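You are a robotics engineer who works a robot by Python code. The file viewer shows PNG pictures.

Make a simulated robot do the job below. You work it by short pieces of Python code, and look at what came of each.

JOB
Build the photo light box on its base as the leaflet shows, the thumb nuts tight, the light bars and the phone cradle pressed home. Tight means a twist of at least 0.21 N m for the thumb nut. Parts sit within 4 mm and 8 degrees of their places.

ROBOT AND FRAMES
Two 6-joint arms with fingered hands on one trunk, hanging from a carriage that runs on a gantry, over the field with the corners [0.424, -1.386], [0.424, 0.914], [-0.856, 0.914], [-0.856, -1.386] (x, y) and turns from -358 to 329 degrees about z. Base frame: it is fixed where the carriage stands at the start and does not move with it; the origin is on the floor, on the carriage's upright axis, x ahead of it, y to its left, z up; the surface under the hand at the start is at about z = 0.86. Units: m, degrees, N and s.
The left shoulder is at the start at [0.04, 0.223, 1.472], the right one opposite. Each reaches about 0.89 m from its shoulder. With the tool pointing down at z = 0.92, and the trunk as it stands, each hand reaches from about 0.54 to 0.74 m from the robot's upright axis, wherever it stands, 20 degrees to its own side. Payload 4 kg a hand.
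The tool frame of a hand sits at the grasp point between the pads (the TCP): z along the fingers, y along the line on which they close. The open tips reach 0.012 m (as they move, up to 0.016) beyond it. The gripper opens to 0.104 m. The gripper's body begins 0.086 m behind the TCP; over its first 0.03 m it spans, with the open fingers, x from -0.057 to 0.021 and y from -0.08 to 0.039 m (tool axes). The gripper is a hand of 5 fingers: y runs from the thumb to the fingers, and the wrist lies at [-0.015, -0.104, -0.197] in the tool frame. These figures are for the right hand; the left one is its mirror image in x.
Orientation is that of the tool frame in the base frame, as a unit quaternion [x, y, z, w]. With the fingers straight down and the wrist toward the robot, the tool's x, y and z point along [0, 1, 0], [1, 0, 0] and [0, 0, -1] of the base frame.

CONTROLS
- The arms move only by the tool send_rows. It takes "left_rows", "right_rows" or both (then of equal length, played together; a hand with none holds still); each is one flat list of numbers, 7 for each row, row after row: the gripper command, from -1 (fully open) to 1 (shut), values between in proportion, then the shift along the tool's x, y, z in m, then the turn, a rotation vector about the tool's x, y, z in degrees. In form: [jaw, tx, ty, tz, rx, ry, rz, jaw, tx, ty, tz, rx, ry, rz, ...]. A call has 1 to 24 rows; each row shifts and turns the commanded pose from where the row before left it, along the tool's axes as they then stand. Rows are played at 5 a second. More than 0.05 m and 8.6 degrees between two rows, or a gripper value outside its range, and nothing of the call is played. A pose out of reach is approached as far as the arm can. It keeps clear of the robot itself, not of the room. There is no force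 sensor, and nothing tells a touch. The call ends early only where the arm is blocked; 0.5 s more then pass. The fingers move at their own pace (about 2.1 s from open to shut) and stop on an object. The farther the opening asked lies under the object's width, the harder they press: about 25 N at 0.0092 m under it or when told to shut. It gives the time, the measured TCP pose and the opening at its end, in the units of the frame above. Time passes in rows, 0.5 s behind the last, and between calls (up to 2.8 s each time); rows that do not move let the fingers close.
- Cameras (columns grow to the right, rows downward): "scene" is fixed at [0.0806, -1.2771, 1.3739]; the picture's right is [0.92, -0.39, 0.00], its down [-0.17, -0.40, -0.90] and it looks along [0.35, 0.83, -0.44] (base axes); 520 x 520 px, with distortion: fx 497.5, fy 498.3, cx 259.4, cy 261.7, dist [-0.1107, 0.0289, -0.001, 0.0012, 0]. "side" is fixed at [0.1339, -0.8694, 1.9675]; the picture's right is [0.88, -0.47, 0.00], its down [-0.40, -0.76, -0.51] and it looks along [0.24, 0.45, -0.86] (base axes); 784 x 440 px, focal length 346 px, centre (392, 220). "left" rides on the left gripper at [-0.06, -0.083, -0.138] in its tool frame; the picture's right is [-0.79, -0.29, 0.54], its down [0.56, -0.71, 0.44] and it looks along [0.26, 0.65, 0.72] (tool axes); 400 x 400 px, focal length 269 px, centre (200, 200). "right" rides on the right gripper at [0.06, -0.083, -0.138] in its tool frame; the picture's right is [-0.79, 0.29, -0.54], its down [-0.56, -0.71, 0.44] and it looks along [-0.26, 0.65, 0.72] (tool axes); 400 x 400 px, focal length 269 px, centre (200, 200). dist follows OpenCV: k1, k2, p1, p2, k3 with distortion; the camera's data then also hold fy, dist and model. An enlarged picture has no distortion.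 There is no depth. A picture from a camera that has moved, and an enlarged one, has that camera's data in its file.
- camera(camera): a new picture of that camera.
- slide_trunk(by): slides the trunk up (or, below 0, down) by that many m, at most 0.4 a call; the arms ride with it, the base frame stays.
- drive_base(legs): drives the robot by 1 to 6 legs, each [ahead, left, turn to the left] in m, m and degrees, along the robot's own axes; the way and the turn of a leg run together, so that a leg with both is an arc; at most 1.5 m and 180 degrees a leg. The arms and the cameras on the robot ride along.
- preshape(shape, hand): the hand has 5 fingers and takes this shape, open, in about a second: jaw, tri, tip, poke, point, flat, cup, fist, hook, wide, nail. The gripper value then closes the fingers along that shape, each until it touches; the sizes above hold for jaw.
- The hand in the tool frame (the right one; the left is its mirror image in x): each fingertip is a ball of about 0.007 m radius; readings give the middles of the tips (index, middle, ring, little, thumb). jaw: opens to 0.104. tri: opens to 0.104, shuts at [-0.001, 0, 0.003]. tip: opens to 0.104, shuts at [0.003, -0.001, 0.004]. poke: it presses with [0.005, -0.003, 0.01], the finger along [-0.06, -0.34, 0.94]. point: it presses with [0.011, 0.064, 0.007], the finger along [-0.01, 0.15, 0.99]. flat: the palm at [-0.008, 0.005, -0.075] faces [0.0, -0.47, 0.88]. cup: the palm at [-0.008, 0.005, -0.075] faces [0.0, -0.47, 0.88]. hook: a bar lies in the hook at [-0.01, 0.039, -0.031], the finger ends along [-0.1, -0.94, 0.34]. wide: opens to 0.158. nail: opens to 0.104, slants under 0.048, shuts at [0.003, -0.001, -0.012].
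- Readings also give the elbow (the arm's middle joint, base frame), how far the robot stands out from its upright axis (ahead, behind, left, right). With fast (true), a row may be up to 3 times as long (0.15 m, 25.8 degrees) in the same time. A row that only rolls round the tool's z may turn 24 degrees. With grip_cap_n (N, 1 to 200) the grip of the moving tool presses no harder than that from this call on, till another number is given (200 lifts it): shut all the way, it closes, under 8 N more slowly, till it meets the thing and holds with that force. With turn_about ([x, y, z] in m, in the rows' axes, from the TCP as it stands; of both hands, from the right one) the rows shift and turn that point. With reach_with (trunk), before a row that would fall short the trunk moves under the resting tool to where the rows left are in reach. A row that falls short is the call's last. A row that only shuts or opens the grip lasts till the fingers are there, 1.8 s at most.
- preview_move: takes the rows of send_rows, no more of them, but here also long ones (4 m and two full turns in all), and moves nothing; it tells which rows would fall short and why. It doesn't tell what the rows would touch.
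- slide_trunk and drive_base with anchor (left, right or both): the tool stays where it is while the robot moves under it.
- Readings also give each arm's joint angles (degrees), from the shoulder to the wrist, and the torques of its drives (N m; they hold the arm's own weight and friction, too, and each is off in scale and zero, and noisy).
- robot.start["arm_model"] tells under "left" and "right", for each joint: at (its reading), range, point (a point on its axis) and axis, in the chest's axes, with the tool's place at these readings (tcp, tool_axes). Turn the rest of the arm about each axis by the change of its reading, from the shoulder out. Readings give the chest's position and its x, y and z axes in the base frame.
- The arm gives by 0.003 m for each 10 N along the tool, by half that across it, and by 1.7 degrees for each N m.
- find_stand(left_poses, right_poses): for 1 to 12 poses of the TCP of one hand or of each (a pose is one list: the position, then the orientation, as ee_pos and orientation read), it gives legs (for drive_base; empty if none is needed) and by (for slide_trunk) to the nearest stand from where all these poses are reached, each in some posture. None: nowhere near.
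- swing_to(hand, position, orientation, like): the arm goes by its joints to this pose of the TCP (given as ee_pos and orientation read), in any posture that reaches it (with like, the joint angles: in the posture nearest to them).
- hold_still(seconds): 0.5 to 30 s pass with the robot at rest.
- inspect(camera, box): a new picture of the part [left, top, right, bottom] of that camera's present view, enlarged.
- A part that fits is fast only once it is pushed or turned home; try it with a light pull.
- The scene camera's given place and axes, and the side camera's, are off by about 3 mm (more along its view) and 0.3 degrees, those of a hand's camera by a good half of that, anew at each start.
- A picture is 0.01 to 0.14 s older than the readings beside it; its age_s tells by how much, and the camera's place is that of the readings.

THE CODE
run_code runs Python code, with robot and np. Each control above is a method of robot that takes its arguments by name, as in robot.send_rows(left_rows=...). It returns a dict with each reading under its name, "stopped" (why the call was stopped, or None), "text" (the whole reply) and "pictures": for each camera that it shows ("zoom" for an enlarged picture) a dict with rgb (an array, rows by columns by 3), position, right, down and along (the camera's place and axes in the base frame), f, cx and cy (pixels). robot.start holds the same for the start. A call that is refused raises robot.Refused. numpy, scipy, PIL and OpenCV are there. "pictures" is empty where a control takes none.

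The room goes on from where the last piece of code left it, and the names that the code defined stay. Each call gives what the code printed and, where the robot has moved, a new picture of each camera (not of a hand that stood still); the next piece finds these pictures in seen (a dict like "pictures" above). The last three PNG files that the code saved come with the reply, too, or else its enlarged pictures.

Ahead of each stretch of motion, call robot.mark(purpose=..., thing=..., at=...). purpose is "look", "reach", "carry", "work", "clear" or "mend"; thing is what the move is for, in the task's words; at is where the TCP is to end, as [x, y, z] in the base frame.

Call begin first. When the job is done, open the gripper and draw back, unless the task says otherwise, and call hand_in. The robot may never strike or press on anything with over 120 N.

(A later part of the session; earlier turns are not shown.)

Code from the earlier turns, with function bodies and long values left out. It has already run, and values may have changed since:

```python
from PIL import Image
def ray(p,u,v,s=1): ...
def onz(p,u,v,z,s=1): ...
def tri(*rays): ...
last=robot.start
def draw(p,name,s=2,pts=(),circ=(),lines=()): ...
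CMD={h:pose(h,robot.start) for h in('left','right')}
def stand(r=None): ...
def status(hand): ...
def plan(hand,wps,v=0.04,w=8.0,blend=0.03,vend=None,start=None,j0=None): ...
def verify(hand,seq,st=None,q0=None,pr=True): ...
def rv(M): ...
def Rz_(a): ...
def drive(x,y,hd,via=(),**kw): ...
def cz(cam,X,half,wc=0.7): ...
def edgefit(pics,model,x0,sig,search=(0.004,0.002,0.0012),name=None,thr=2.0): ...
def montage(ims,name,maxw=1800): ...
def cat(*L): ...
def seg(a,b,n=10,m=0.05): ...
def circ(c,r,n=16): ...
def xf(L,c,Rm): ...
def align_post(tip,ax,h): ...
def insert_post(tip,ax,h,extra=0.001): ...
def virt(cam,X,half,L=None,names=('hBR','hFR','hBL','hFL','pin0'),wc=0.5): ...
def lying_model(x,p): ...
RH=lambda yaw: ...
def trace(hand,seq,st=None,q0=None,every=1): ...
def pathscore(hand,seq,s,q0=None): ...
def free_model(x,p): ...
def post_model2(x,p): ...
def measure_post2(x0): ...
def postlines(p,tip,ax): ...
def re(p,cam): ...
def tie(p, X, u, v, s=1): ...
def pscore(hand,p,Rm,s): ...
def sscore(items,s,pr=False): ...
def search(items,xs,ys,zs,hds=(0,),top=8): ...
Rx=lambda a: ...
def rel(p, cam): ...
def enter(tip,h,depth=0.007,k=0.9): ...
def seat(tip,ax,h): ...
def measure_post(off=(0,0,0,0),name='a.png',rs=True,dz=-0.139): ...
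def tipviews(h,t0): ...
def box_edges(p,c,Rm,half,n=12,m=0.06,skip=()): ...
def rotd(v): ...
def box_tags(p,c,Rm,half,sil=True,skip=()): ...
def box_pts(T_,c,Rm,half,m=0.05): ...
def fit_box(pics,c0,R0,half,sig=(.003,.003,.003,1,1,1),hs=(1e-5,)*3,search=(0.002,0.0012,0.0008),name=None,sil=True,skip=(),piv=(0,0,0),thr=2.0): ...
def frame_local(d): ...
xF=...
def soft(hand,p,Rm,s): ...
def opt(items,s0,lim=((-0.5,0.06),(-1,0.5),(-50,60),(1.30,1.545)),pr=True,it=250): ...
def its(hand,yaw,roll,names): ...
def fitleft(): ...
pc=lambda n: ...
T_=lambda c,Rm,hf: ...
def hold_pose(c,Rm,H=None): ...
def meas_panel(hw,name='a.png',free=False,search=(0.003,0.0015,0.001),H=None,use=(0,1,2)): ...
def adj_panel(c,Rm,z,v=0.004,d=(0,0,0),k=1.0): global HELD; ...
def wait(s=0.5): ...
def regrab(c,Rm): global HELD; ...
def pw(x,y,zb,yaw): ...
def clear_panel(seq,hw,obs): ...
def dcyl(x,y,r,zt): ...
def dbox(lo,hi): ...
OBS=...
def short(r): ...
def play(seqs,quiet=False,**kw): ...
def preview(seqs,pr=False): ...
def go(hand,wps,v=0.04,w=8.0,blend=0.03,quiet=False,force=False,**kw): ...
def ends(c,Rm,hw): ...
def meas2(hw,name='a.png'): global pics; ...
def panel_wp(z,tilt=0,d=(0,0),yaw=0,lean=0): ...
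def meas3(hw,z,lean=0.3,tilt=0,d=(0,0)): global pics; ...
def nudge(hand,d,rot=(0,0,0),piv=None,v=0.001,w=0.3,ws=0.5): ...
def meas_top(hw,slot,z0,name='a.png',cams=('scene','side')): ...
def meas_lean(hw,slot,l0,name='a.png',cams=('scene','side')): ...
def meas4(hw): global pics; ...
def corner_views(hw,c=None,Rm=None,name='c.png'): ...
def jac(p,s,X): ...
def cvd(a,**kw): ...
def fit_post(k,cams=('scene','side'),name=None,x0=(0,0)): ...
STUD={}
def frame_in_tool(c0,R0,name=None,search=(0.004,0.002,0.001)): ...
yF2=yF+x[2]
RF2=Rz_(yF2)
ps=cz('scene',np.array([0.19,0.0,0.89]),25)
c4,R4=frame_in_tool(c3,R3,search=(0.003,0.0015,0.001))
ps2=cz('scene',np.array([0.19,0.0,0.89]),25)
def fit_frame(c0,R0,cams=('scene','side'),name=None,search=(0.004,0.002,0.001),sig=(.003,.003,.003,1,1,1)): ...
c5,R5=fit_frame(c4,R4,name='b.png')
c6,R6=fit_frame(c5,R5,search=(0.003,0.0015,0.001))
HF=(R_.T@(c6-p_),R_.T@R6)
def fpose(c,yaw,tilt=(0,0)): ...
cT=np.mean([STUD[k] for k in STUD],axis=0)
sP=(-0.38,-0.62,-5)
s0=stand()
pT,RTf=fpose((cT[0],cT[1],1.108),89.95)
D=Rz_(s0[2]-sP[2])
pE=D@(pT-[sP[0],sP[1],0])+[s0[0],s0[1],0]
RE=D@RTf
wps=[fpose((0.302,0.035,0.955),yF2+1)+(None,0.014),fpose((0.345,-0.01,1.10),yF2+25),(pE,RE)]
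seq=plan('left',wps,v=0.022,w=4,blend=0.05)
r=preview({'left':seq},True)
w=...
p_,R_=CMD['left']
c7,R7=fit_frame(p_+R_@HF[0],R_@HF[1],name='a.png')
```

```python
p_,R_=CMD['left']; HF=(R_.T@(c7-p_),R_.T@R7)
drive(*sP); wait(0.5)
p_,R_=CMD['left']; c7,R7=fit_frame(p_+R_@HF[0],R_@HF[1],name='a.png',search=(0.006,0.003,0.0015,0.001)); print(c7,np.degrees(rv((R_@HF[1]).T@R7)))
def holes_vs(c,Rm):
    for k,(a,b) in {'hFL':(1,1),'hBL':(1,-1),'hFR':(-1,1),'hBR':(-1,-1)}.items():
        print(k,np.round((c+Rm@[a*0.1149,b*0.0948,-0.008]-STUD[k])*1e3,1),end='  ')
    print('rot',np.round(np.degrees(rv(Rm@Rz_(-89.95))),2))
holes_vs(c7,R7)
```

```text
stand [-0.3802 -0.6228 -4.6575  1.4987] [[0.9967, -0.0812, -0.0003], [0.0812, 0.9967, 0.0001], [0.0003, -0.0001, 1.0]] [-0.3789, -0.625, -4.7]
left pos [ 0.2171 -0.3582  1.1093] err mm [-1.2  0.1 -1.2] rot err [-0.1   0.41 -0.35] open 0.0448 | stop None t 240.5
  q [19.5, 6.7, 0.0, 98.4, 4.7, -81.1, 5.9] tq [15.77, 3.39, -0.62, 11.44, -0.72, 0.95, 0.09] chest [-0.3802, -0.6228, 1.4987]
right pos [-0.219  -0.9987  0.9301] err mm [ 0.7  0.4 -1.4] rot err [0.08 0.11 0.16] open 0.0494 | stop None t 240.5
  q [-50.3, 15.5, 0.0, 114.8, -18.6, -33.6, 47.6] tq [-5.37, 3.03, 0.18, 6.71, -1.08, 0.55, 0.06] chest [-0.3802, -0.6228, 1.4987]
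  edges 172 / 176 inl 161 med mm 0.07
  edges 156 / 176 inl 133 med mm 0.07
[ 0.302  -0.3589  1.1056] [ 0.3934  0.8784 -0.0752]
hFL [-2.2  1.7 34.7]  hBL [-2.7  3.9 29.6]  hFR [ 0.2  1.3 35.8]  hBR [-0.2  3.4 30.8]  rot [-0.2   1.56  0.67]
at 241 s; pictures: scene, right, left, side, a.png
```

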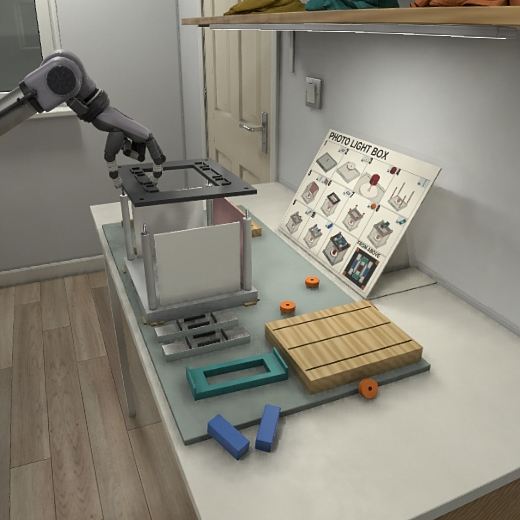

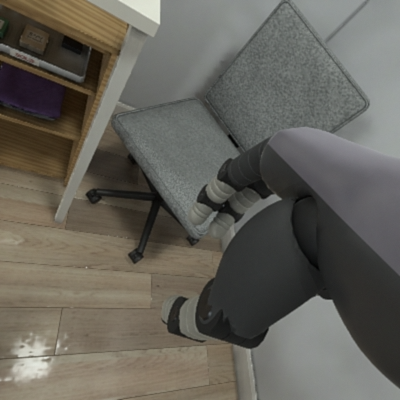

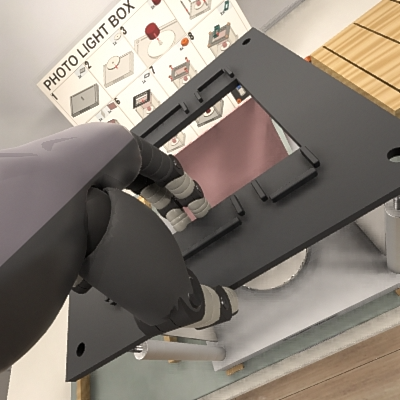

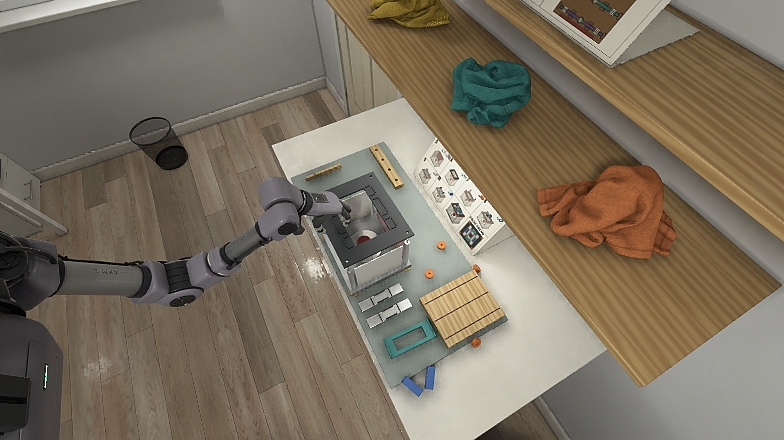

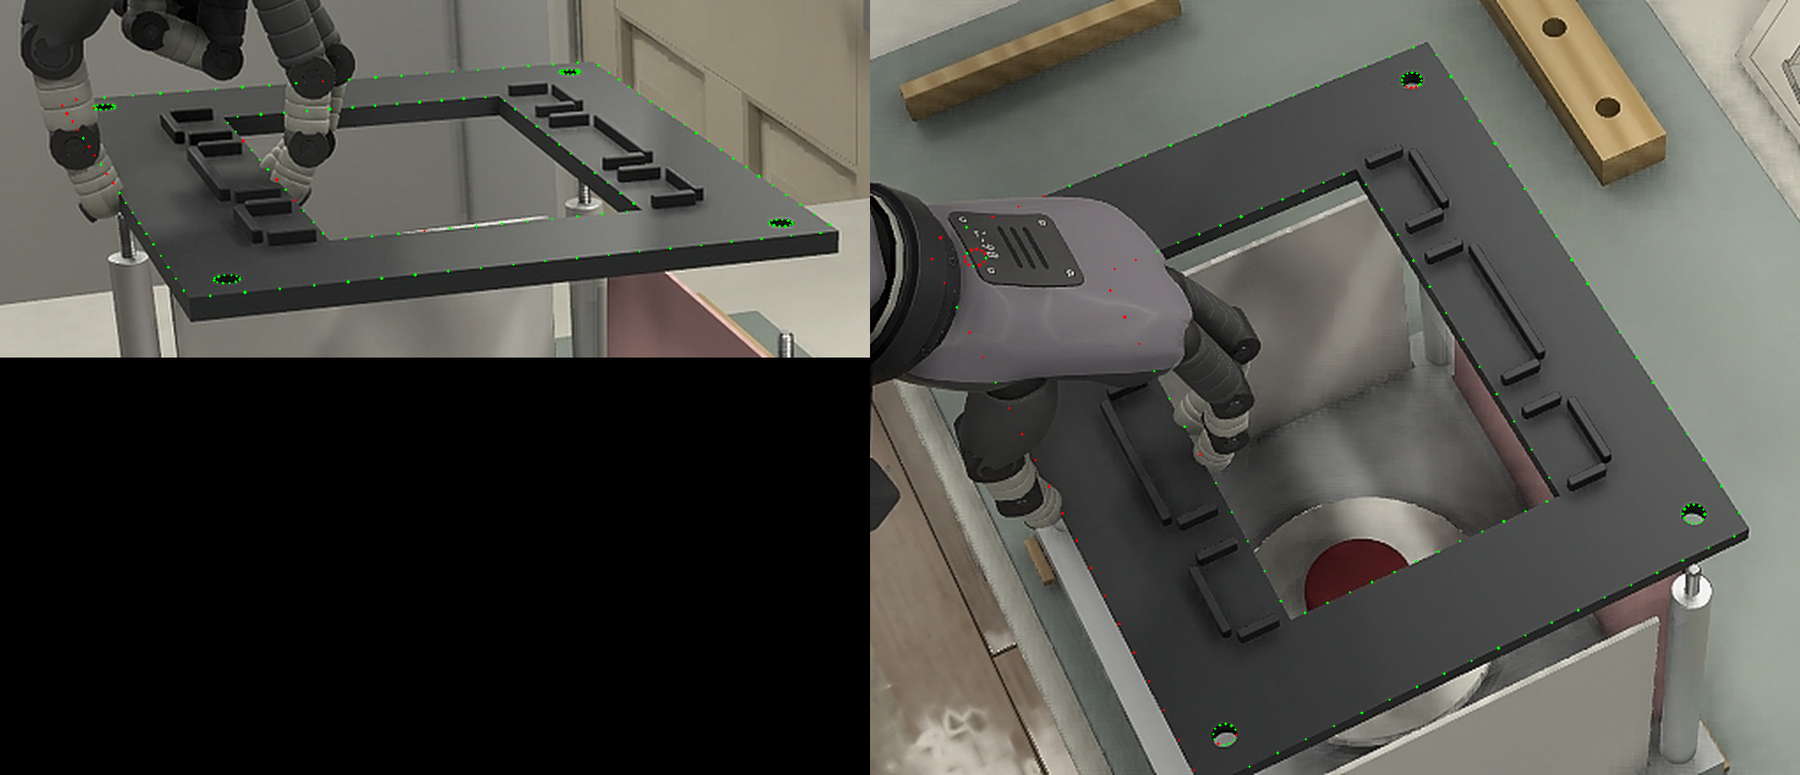

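```python
def reF(c,Rm):
    global HF
    p_,R_=CMD['left']; HF=(R_.T@(c-p_),R_.T@Rm)
reF(c7,R7)
go('left',[fpose((cT[0],cT[1],cT[2]+0.008+0.0045),89.95)],v=0.006,w=1,quiet=True); wait(0.7)
p_,R_=CMD['left']; c7,R7=fit_frame(p_+R_@HF[0],R_@HF[1],name='a.png',search=(0.003,0.0015,0.001)); holes_vs(c7,R7)
```

```text
edges 169 / 176 inl 163 med mm 0.05
  edges 159 / 176 inl 136 med mm 0.09
hFL [-0.9  0.3  4.9]  hBL [-1.4  0.6  4.1]  hFR [-0.8 -0.1  5.1]  hBR [-1.   0.1  4.4]  rot [0.04 0.25 0.12]
at 243 s; pictures: scene, left, side, a.png
```

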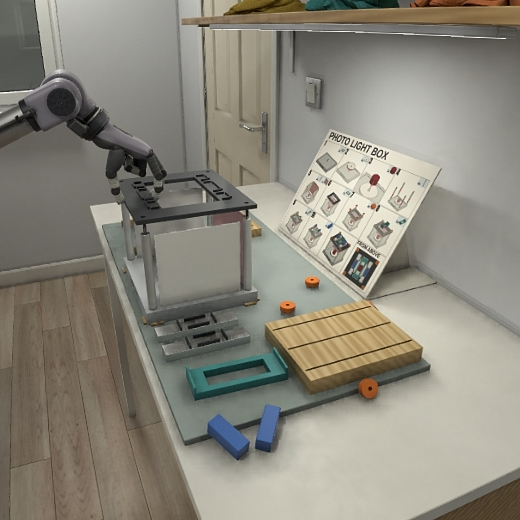

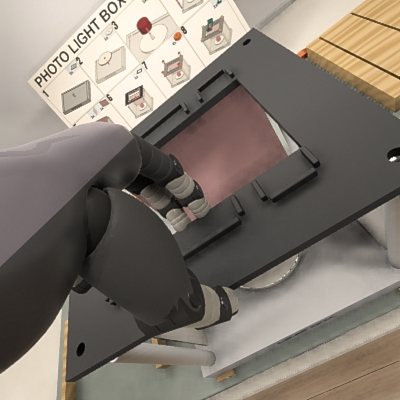

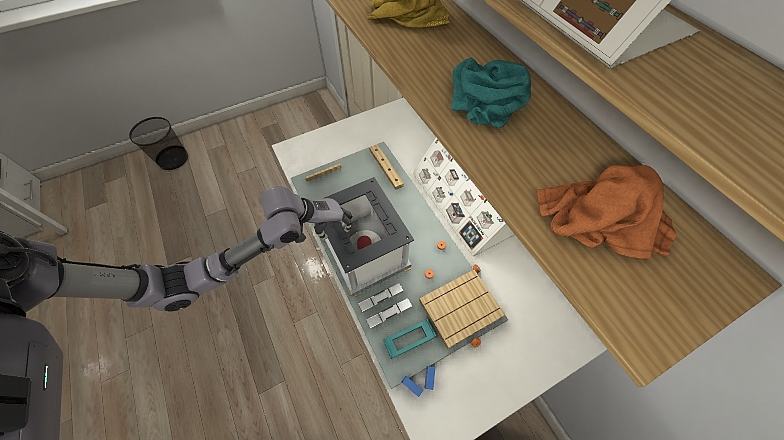

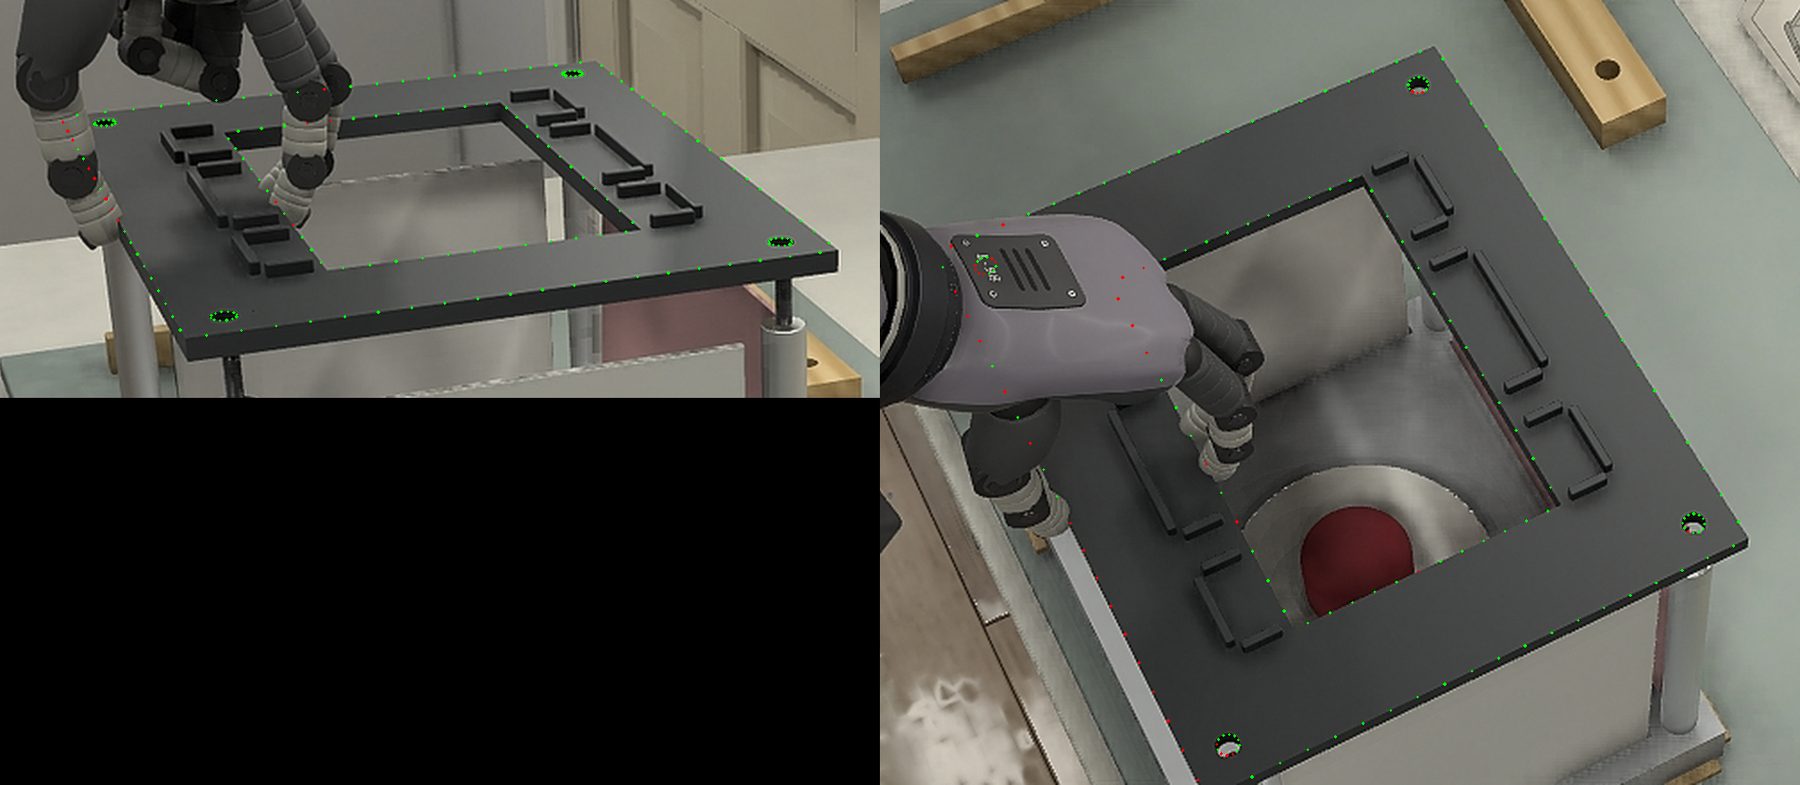

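```python
reF(c7,R7)
go('left',[fpose((cT[0],cT[1],cT[2]+0.008+0.002),89.95),fpose((cT[0],cT[1],cT[2]+0.008-0.006),89.95)],v=0.0015,w=0.3,blend=0.001,quiet=True); status('left')
p_,R_=CMD['left']; c7,R7=fit_frame(p_+R_@HF[0],R_@HF[1],name='a.png',search=(0.004,0.002,0.001)); holes_vs(c7,R7)
```

```text
left pos [ 0.22   -0.3606  1.0694] err mm [-0.2 -0.6  0.4] rot err [-0.09  0.75 -0.19] open 0.0448 | stop None t 245.4
  q [16.9, 5.8, 0.0, 93.9, 3.9, -72.5, 4.9] tq [15.2, 2.67, -0.64, 11.99, -0.89, 1.06, -0.02] chest [-0.3796, -0.6236, 1.4991]
  edges 171 / 176 inl 157 med mm 0.08
  edges 162 / 176 inl 133 med mm 0.12
hFL [ 1.1 -1.  -6.1]  hBL [ 0.7 -0.6 -7.2]  hFR [ 1.4 -1.4 -6.1]  hBR [ 1.1 -1.1 -7.1]  rot [0.08 0.33 0.13]
at 245 s; pictures: scene, left, side, a.png
```

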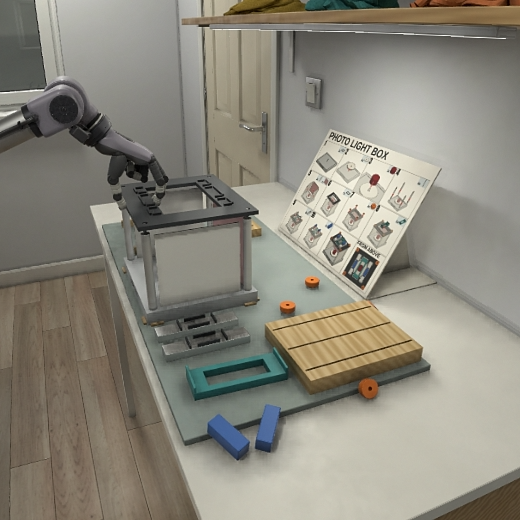

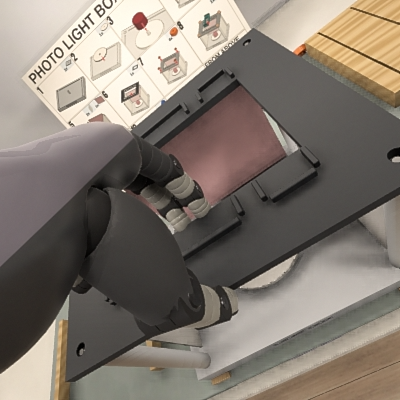

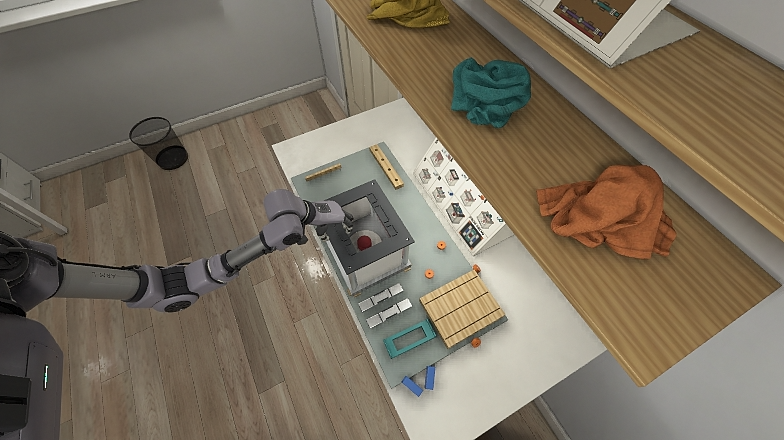

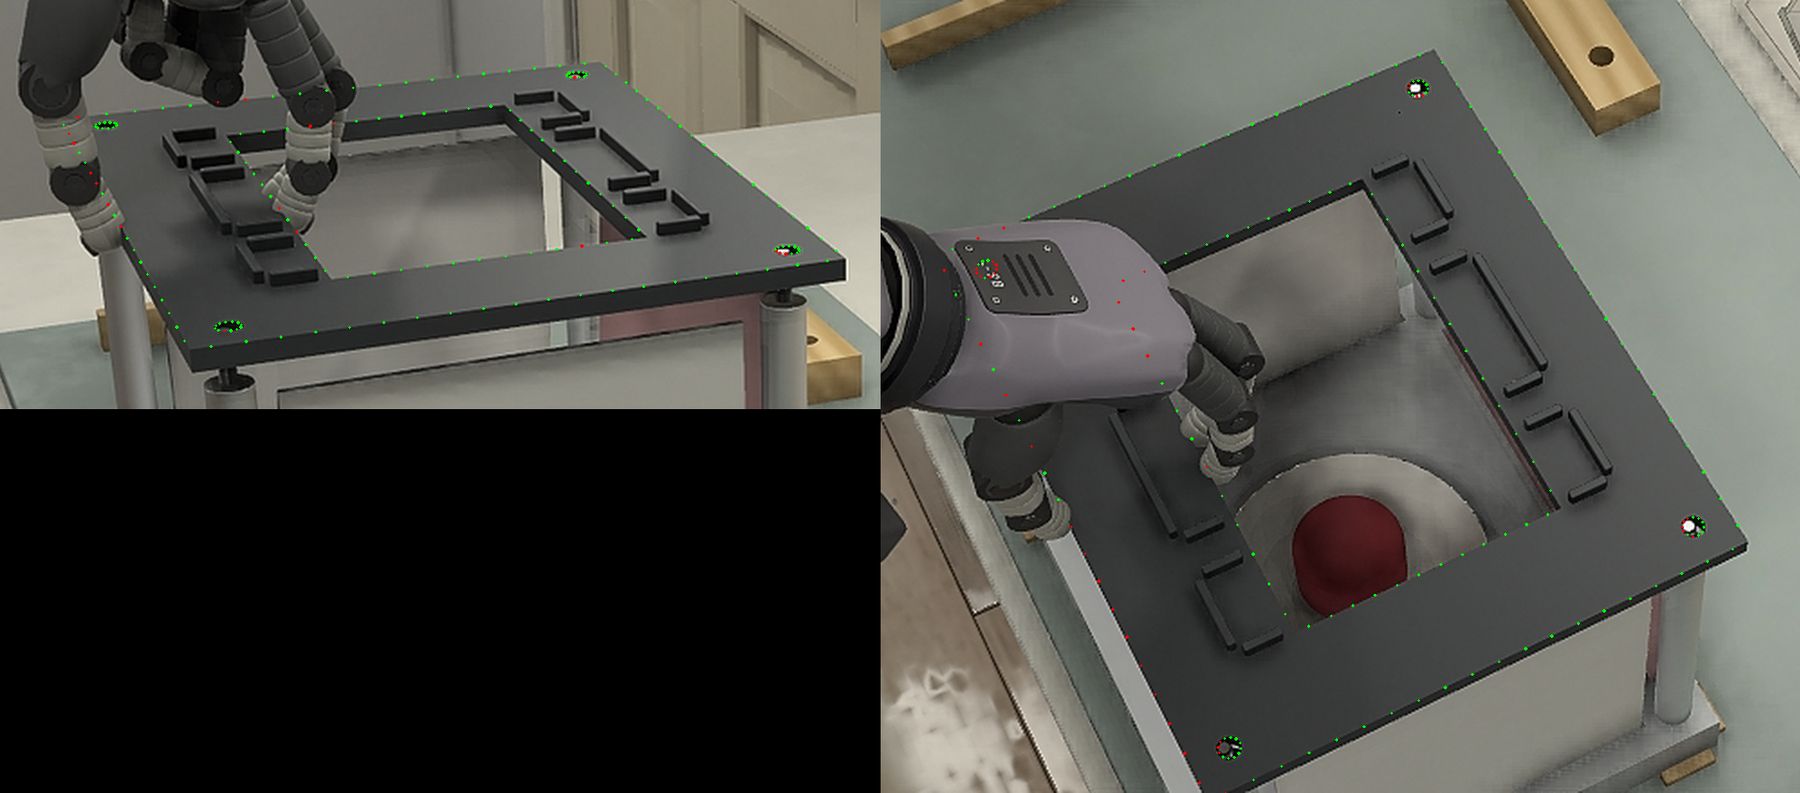

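```python
p0,R0=CMD['left']
go('left',[(p0+[-0.0008,0.0009,-0.004],R0),(p0+[-0.0008,0.0009,-0.0122],R0)],v=0.003,blend=0.001,quiet=True); status('left')
c7,R7=fit_frame(np.array([cT[0],cT[1],1.055]),Rz_(89.95),name='a.png',search=(0.003,0.0015,0.001)); holes_vs(c7,R7); print(c7)
ims=[]
NUT0={'n1':(0.544,-0.474,0.882),'n2':(0.451,-0.546,0.882),'n3':(0.465,-0.80,0.877),'n4':(0.607,-0.59,0.877)}
NP={}
W=Image.new('RGB',(2080,1000))
for i,(k,X) in enumerate(NUT0.items()):
    a=cz('scene',np.array(X),12); b=cz('side',np.array(X),8); NP[k]=(a,b)
    W.paste(draw(a,None,1),(i*520,0)); W.paste(draw(b,None,1).crop((132,0,652,440)),(i*520,530))
W.save('b.png')
```

```text
left pos [ 0.2207 -0.361   1.0569] err mm [ 1.3 -1.9  0.1] rot err [-0.16  0.51 -0.51] open 0.0444 | stop None t 247.0
  q [16.1, 6.0, 0.0, 92.7, 4.4, -70.1, 4.6] tq [12.63, 2.6, -1.06, 10.35, -0.78, 0.79, -0.05] chest [-0.3794, -0.6235, 1.4991]
  edges 166 / 176 inl 149 med mm 0.06
  edges 162 / 176 inl 133 med mm 0.1
hFL [  2.7   1.4 -18.2]  hBL [  2.3  -2.4 -17.9]  hFR [ -2.1   1.  -17.9]  hBR [ -2.4  -2.9 -17.5]  rot [-0.01 -0.08 -1.12]
[ 0.3032 -0.3622  1.055 ]
at 247 s; pictures: scene, left, side, a.png
```

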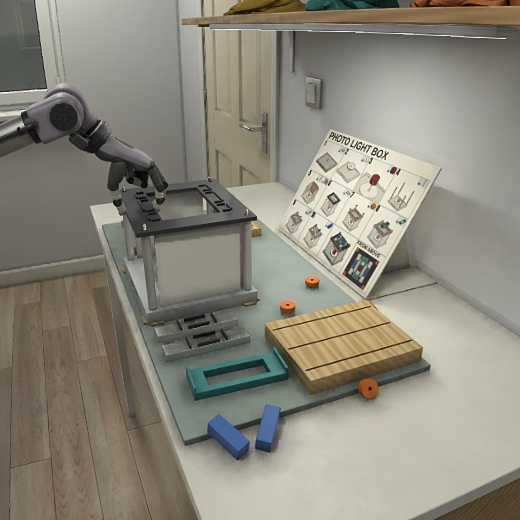

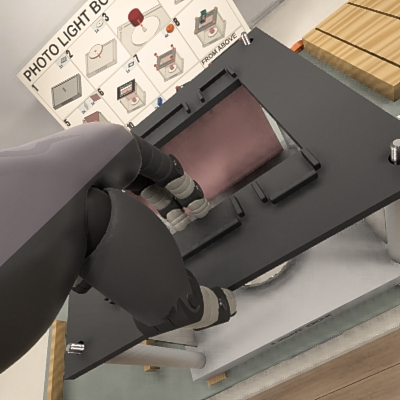

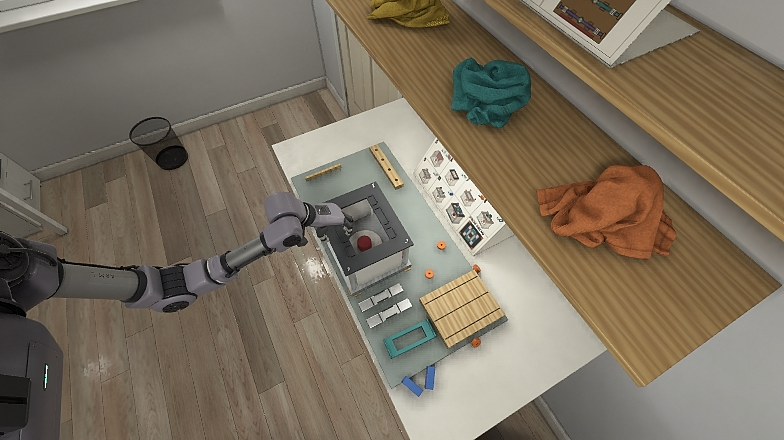

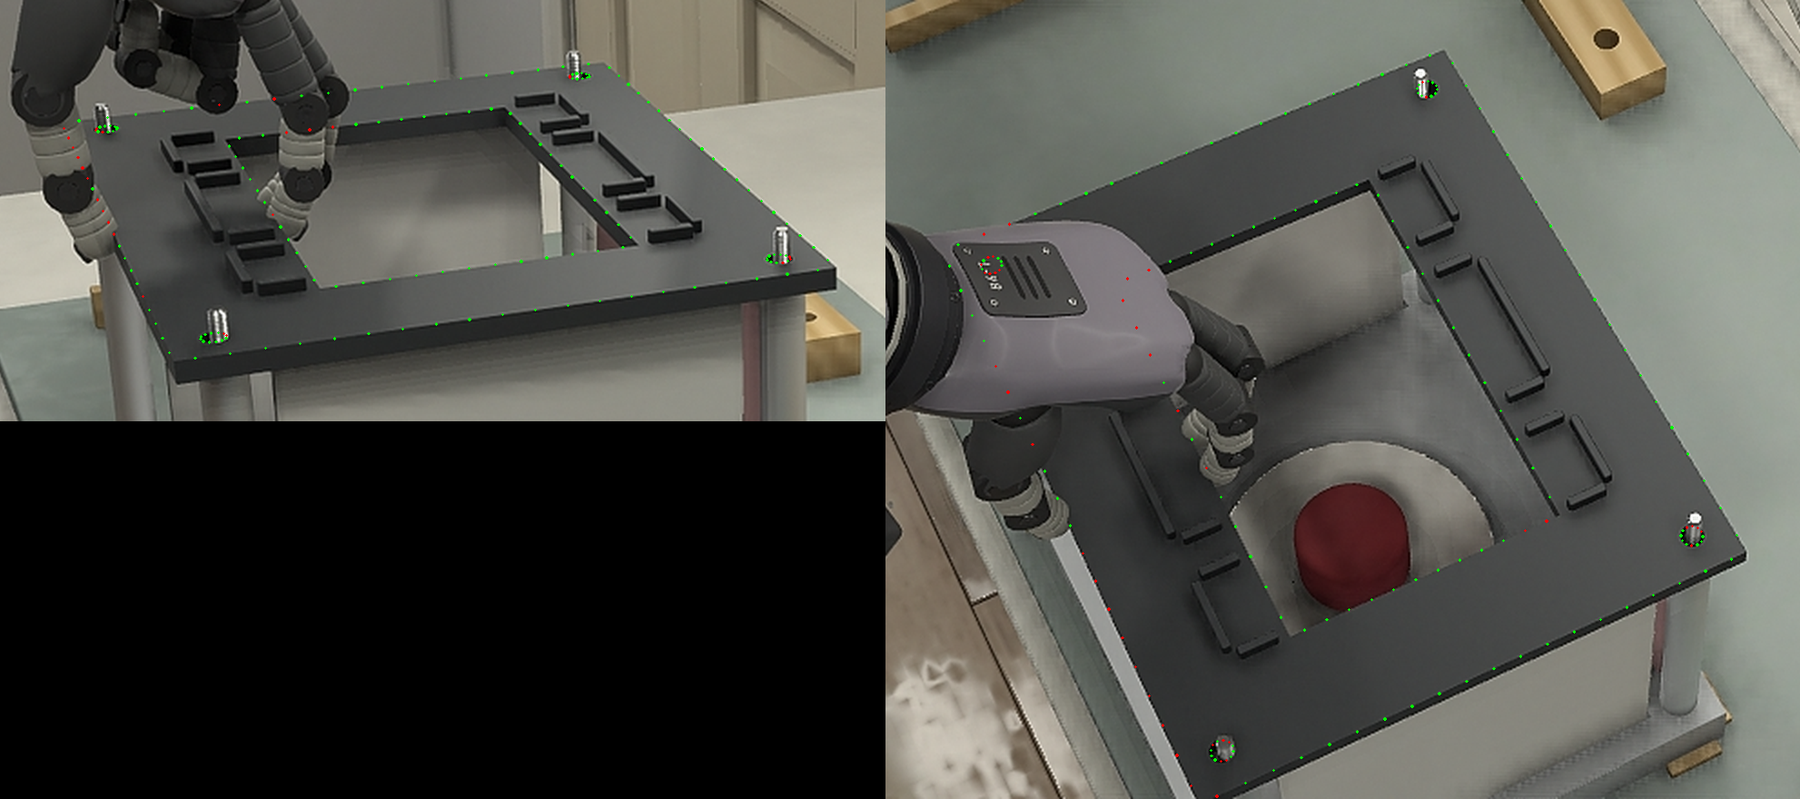

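```python
p0,R0=CMD['left']; D=rotd([0,0,0.9]); pv=np.array([cT[0],cT[1],1.055])
p1=pv+D@(p0-pv)+[0,0.0006,0]
go('left',[(p0+[0,0,0.0012],R0),(p1+[0,0,0.0012],D@R0)],v=0.001,w=0.4,blend=0.0003,quiet=True); wait(0.5); status('left')
c7,R7=fit_frame(np.array([cT[0],cT[1],1.055]),Rz_(89.6),name='a.png',search=(0.003,0.0015,0.001)); holes_vs(c7,R7); print(c7)
W.resize((1980,952)).save('b.png')
```

```text
left pos [ 0.2202 -0.3614  1.0567] err mm [ 0.8 -1.6 -1.3] rot err [-0.1  -0.05 -0.44] open 0.0444 | stop None t 249.1
  q [15.9, 5.5, 0.0, 92.8, 3.1, -69.8, 5.5] tq [14.31, 2.32, -0.75, 12.04, -0.79, 1.07, 0.09] chest [-0.3795, -0.6236, 1.4991]
  edges 169 / 176 inl 146 med mm 0.07
  edges 157 / 176 inl 126 med mm 0.1
hFL [  0.5  -0.2 -18.1]  hBL [  0.1   0.2 -18. ]  hFR [  0.7  -0.6 -17.8]  hBR [  0.4  -0.3 -17.7]  rot [ 0.01 -0.01  0.12]
[ 0.3035 -0.3617  1.0549]
at 249 s; pictures: scene, side, a.png, b.png
```

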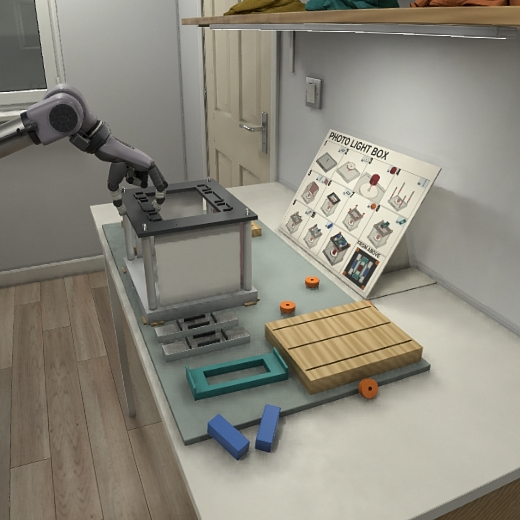

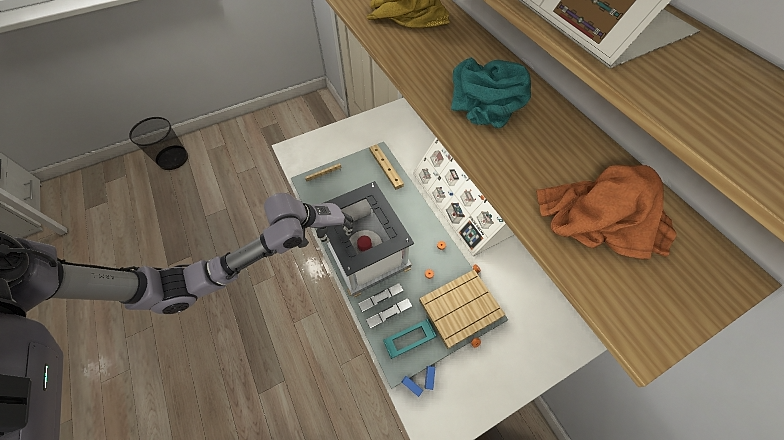

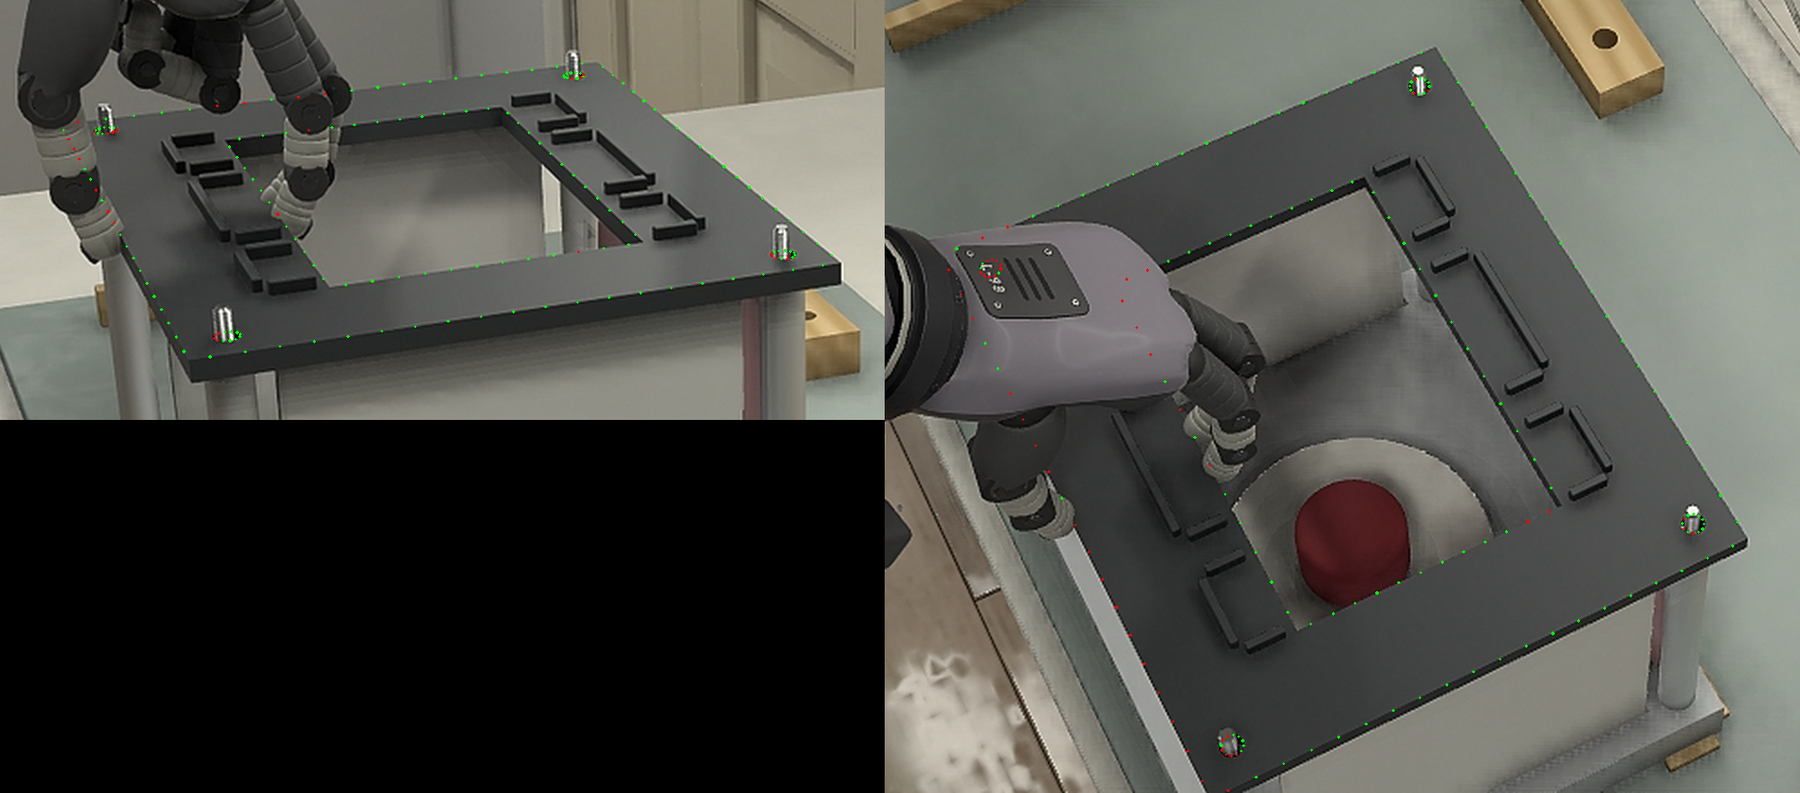

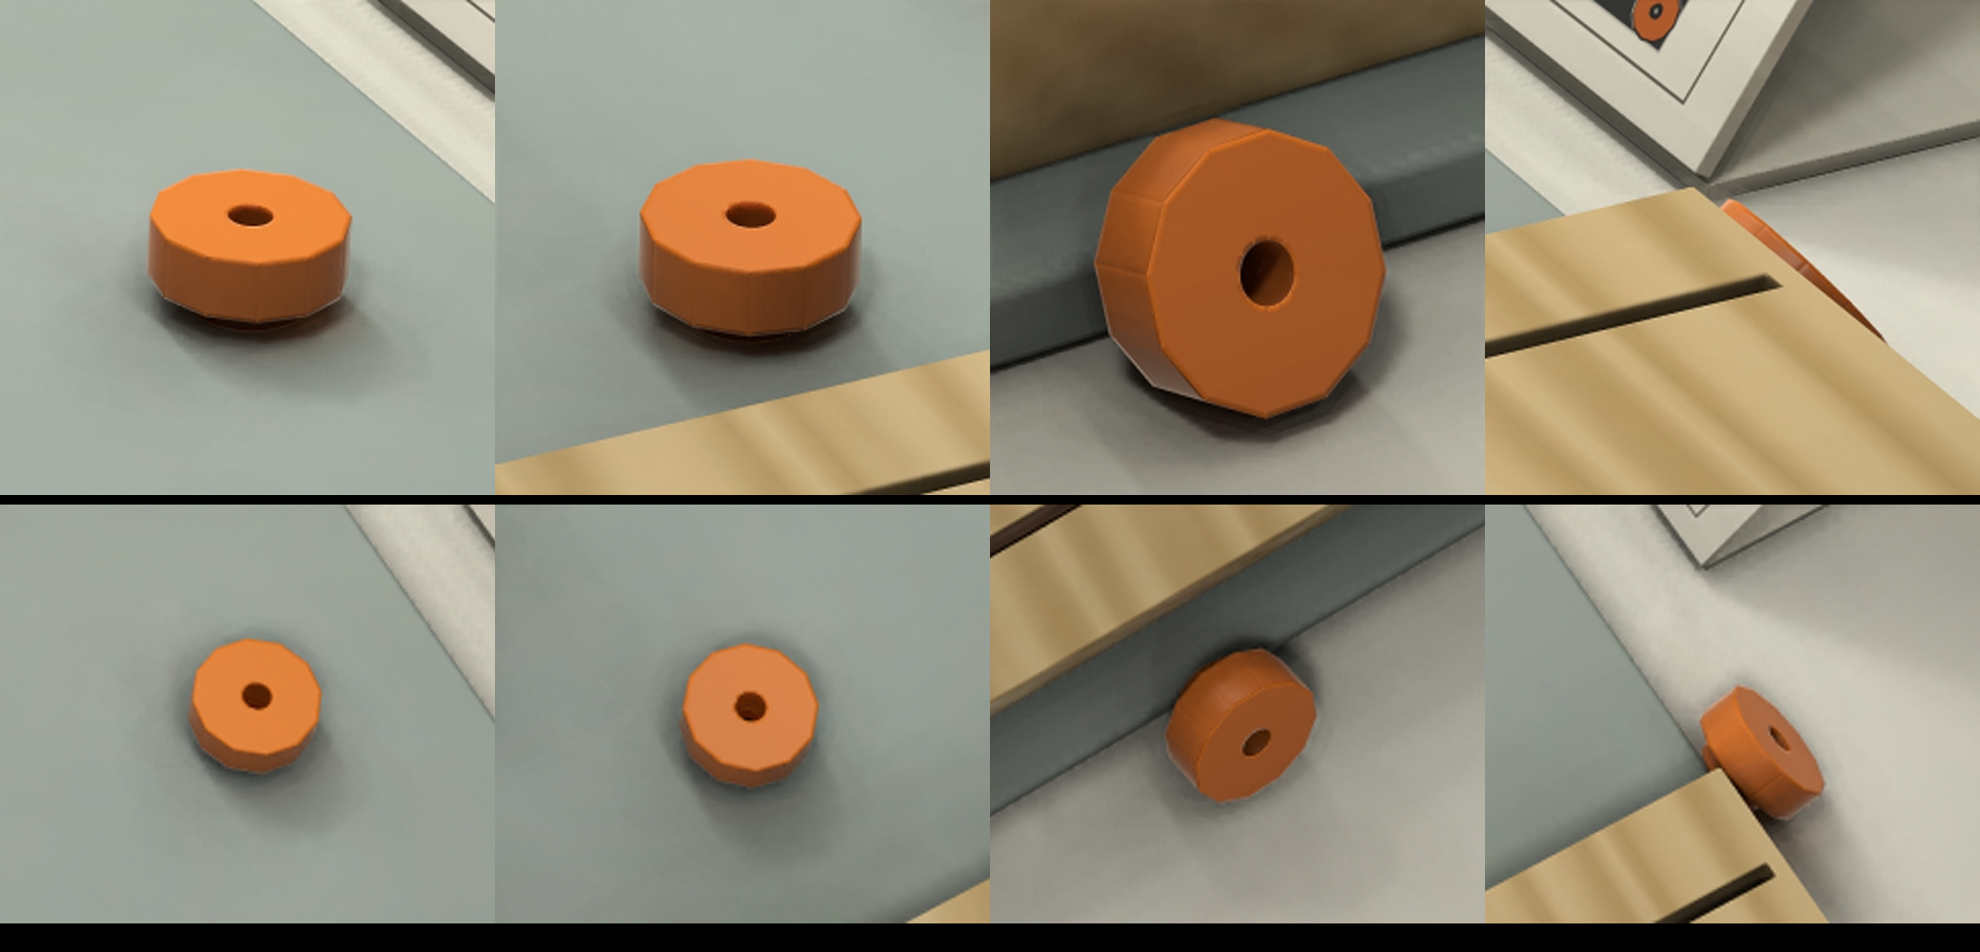

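```python
def nut_pts(p,c,Rm,Rr=0.0145,T=0.010,hr=0.0032,lower=True):
    t=np.radians(np.arange(13)*30.); V=np.stack([Rr*np.cos(t),Rr*np.sin(t),0*t],1); Ls=[]
    loc=Rm.T@(p['position']-c)
    for i in range(12):
        n=(V[i]+V[i+1]); n/=np.linalg.norm(n); vis=(loc-(V[i]+V[i+1])/2)@n>0
        if loc[2]>0 or vis: Ls.append(seg(V[i],V[i+1],3,0.25))
        if lower and (vis or loc[2]<-T): Ls.append(seg(V[i]-[0,0,T],V[i+1]-[0,0,T],3,0.25))
    if loc[2]>0: Ls.append(circ((0,0,0),hr,12))
    return Ls
def fit_nut(pics,c0,R0,name=None,sig=(.002,.002,.002,3,3,8,1e-5,1e-5),dims=(0.0145,0.010),search=(0.002,0.0012,0.0007),thr=2.0):
    c0=np.array(c0,float); base={}
    for p in pics:
        Ls=nut_pts(p,c0,R0,*dims); P_,T_=cat(*Ls); base[id(p)]=(P_,T_,np.hypot(P_[:,0],P_[:,1])>0.008)
    def model(x,p):
        P_,T_,o=base[id(p)]; Q=P_.copy(); Q[o,:2]*=x[6]/dims[0]; Q[:,2]*=x[7]/dims[1]
        return xf((Q,T_),c0+x[:3],R0@rotd(x[3:6]))
    x=edgefit(pics,model,np.r_[np.zeros(6),dims],sig,search=search,name=name,thr=thr)
    c=c0+x[:3]; Rm=R0@rotd(x[3:6]); print('nut top',np.round(c,4),'axis',np.round(Rm[:,2],3),'spin',round(np.degrees(np.arctan2(Rm[1,0],Rm[0,0]))%30,1),'dims',np.round(x[6:]*1e3,2)); return c,Rm
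k=2080/1980
def px(i,row,u,v): return (u*k-i*520+(132 if row else 0), v*k-(530 if row else 0))
NUT={}
for i,(nm,uv0,uv1,vx) in enumerate([('n1',(250,214),(257,695),(352,217)),('n2',(750,214),(750,706),(861,222)),('n3',(1267,273),(1256,742),(1386,270))]):
    a,b=NP[nm]; X,e=tri(ray(a,*px(i,0,*uv0),1),ray(b,*px(i,1,*uv1),1)); print(nm,X,e)
    if i<2:
        V=onz(a,*px(i,0,*vx),X[2]); R0=Rz_(np.degrees(np.arctan2(V[1]-X[1],V[0]-X[0]))); print(np.linalg.norm(V-X))
        NUT[nm]=fit_nut([a,b],X,R0,name=nm+'.png',sig=(.002,.002,.002,.1,.1,8,.001,.002))
    else: X3=X
```

```text
n1 [ 0.5454 -0.473   0.8865] [0.0001, 0.0001]
0.014891689267121639
  edges 66 / 66 inl 65 med mm 0.1
  edges 66 / 66 inl 66 med mm 0.07
nut top [ 0.5456 -0.473   0.8861] axis [-0.  0.  1.] spin 6.7 dims [14.95  9.92]
n2 [ 0.4524 -0.5448  0.8864] [0.0, 0.0]
0.014949351740290625
  edges 66 / 66 inl 64 med mm 0.08
  edges 63 / 63 inl 63 med mm 0.07
nut top [ 0.4526 -0.5448  0.8863] axis [0. 0. 1.] spin 3.1 dims [14.91 10.1 ]
n3 [ 0.4649 -0.805   0.8771] [0.0001, 0.0001]
at 249 s; pictures: n1.png, n2.png
```

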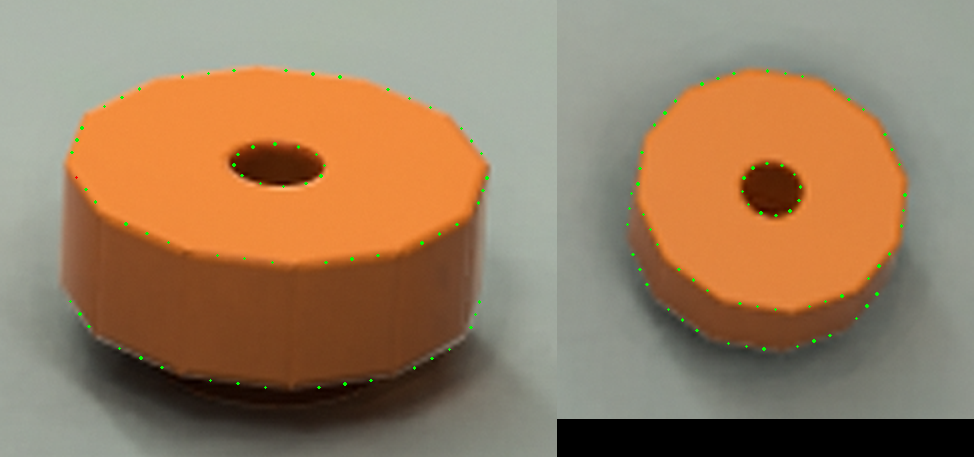

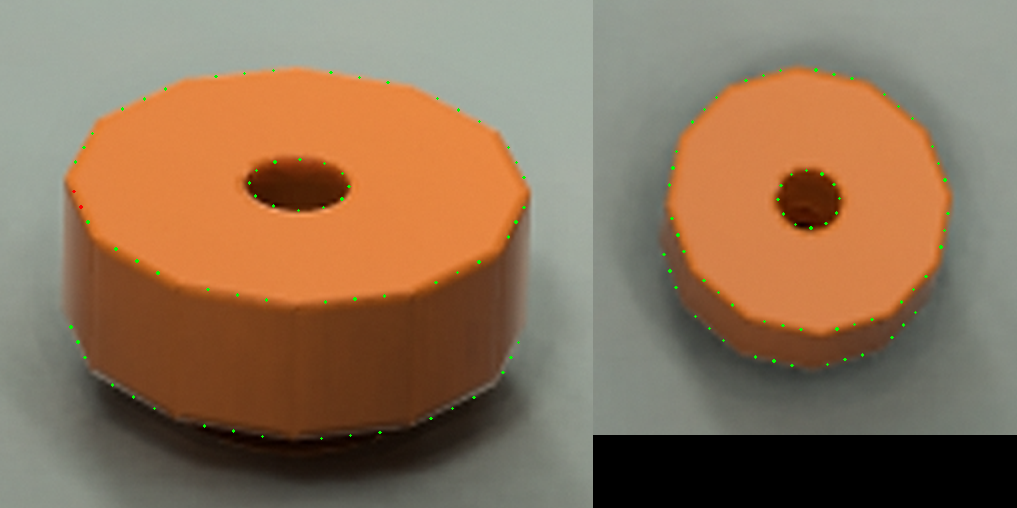

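```python
def axR(ax,spin=0):
    ax=np.array(ax,float); ax/=np.linalg.norm(ax); u=np.cross([0,0,1.],ax) if abs(ax[2])<0.999 else np.array([1.,0,0]); u/=np.linalg.norm(u)
    return np.array([u,np.cross(ax,u),ax]).T@Rz_(spin)
ND=(0.01495,0.010)
a,b=NP['n3']
NUT['n3']=fit_nut([a,b],X3,axR((0,-1,0.1),0),name='n3.png',sig=(.001,.001,.001,8,8,10,1e-5,1e-5),dims=ND,search=(0.003,0.002,0.0012,0.0007))
NUT['n3']=fit_nut([a,b],*NUT['n3'],name='n3.png',sig=(.001,.001,.001,8,8,10,1e-5,1e-5),dims=ND)
a,b=NP['n4']
X4=onz(b,*px(3,1,1780,738),0.880); print(X4)
NUT['n4']=fit_nut([b],X4,axR((0.9,0,0.42),0),name='n4.png',sig=(.001,.001,.001,8,8,10,1e-5,1e-5),dims=ND,search=(0.003,0.002,0.0012,0.0007))
L=xf(cat(*nut_pts(a,*NUT['n4'],*ND)),*NUT['n4']); draw(a,'b.png',1.5,pts=L[0])
```

```text
edges 64 / 66 inl 63 med mm 0.11
  edges 66 / 66 inl 61 med mm 0.12
nut top [ 0.465 -0.805  0.877] axis [ 0.02  -0.88   0.474] spin 24.8 dims [14.95 10.  ]
  edges 63 / 63 inl 62 med mm 0.11
  edges 66 / 66 inl 61 med mm 0.13
nut top [ 0.465  -0.805   0.8769] axis [ 0.023 -0.879  0.477] spin 24.6 dims [14.95 10.  ]
[ 0.6112 -0.6022  0.88  ]
  edges 47 / 66 inl 35 med mm 0.23
nut top [ 0.6102 -0.6028  0.8796] axis [0.893 0.104 0.438] spin 5.2 dims [14.95 10.  ]
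at 249 s; pictures: n3.png, n4.png, b.png
```

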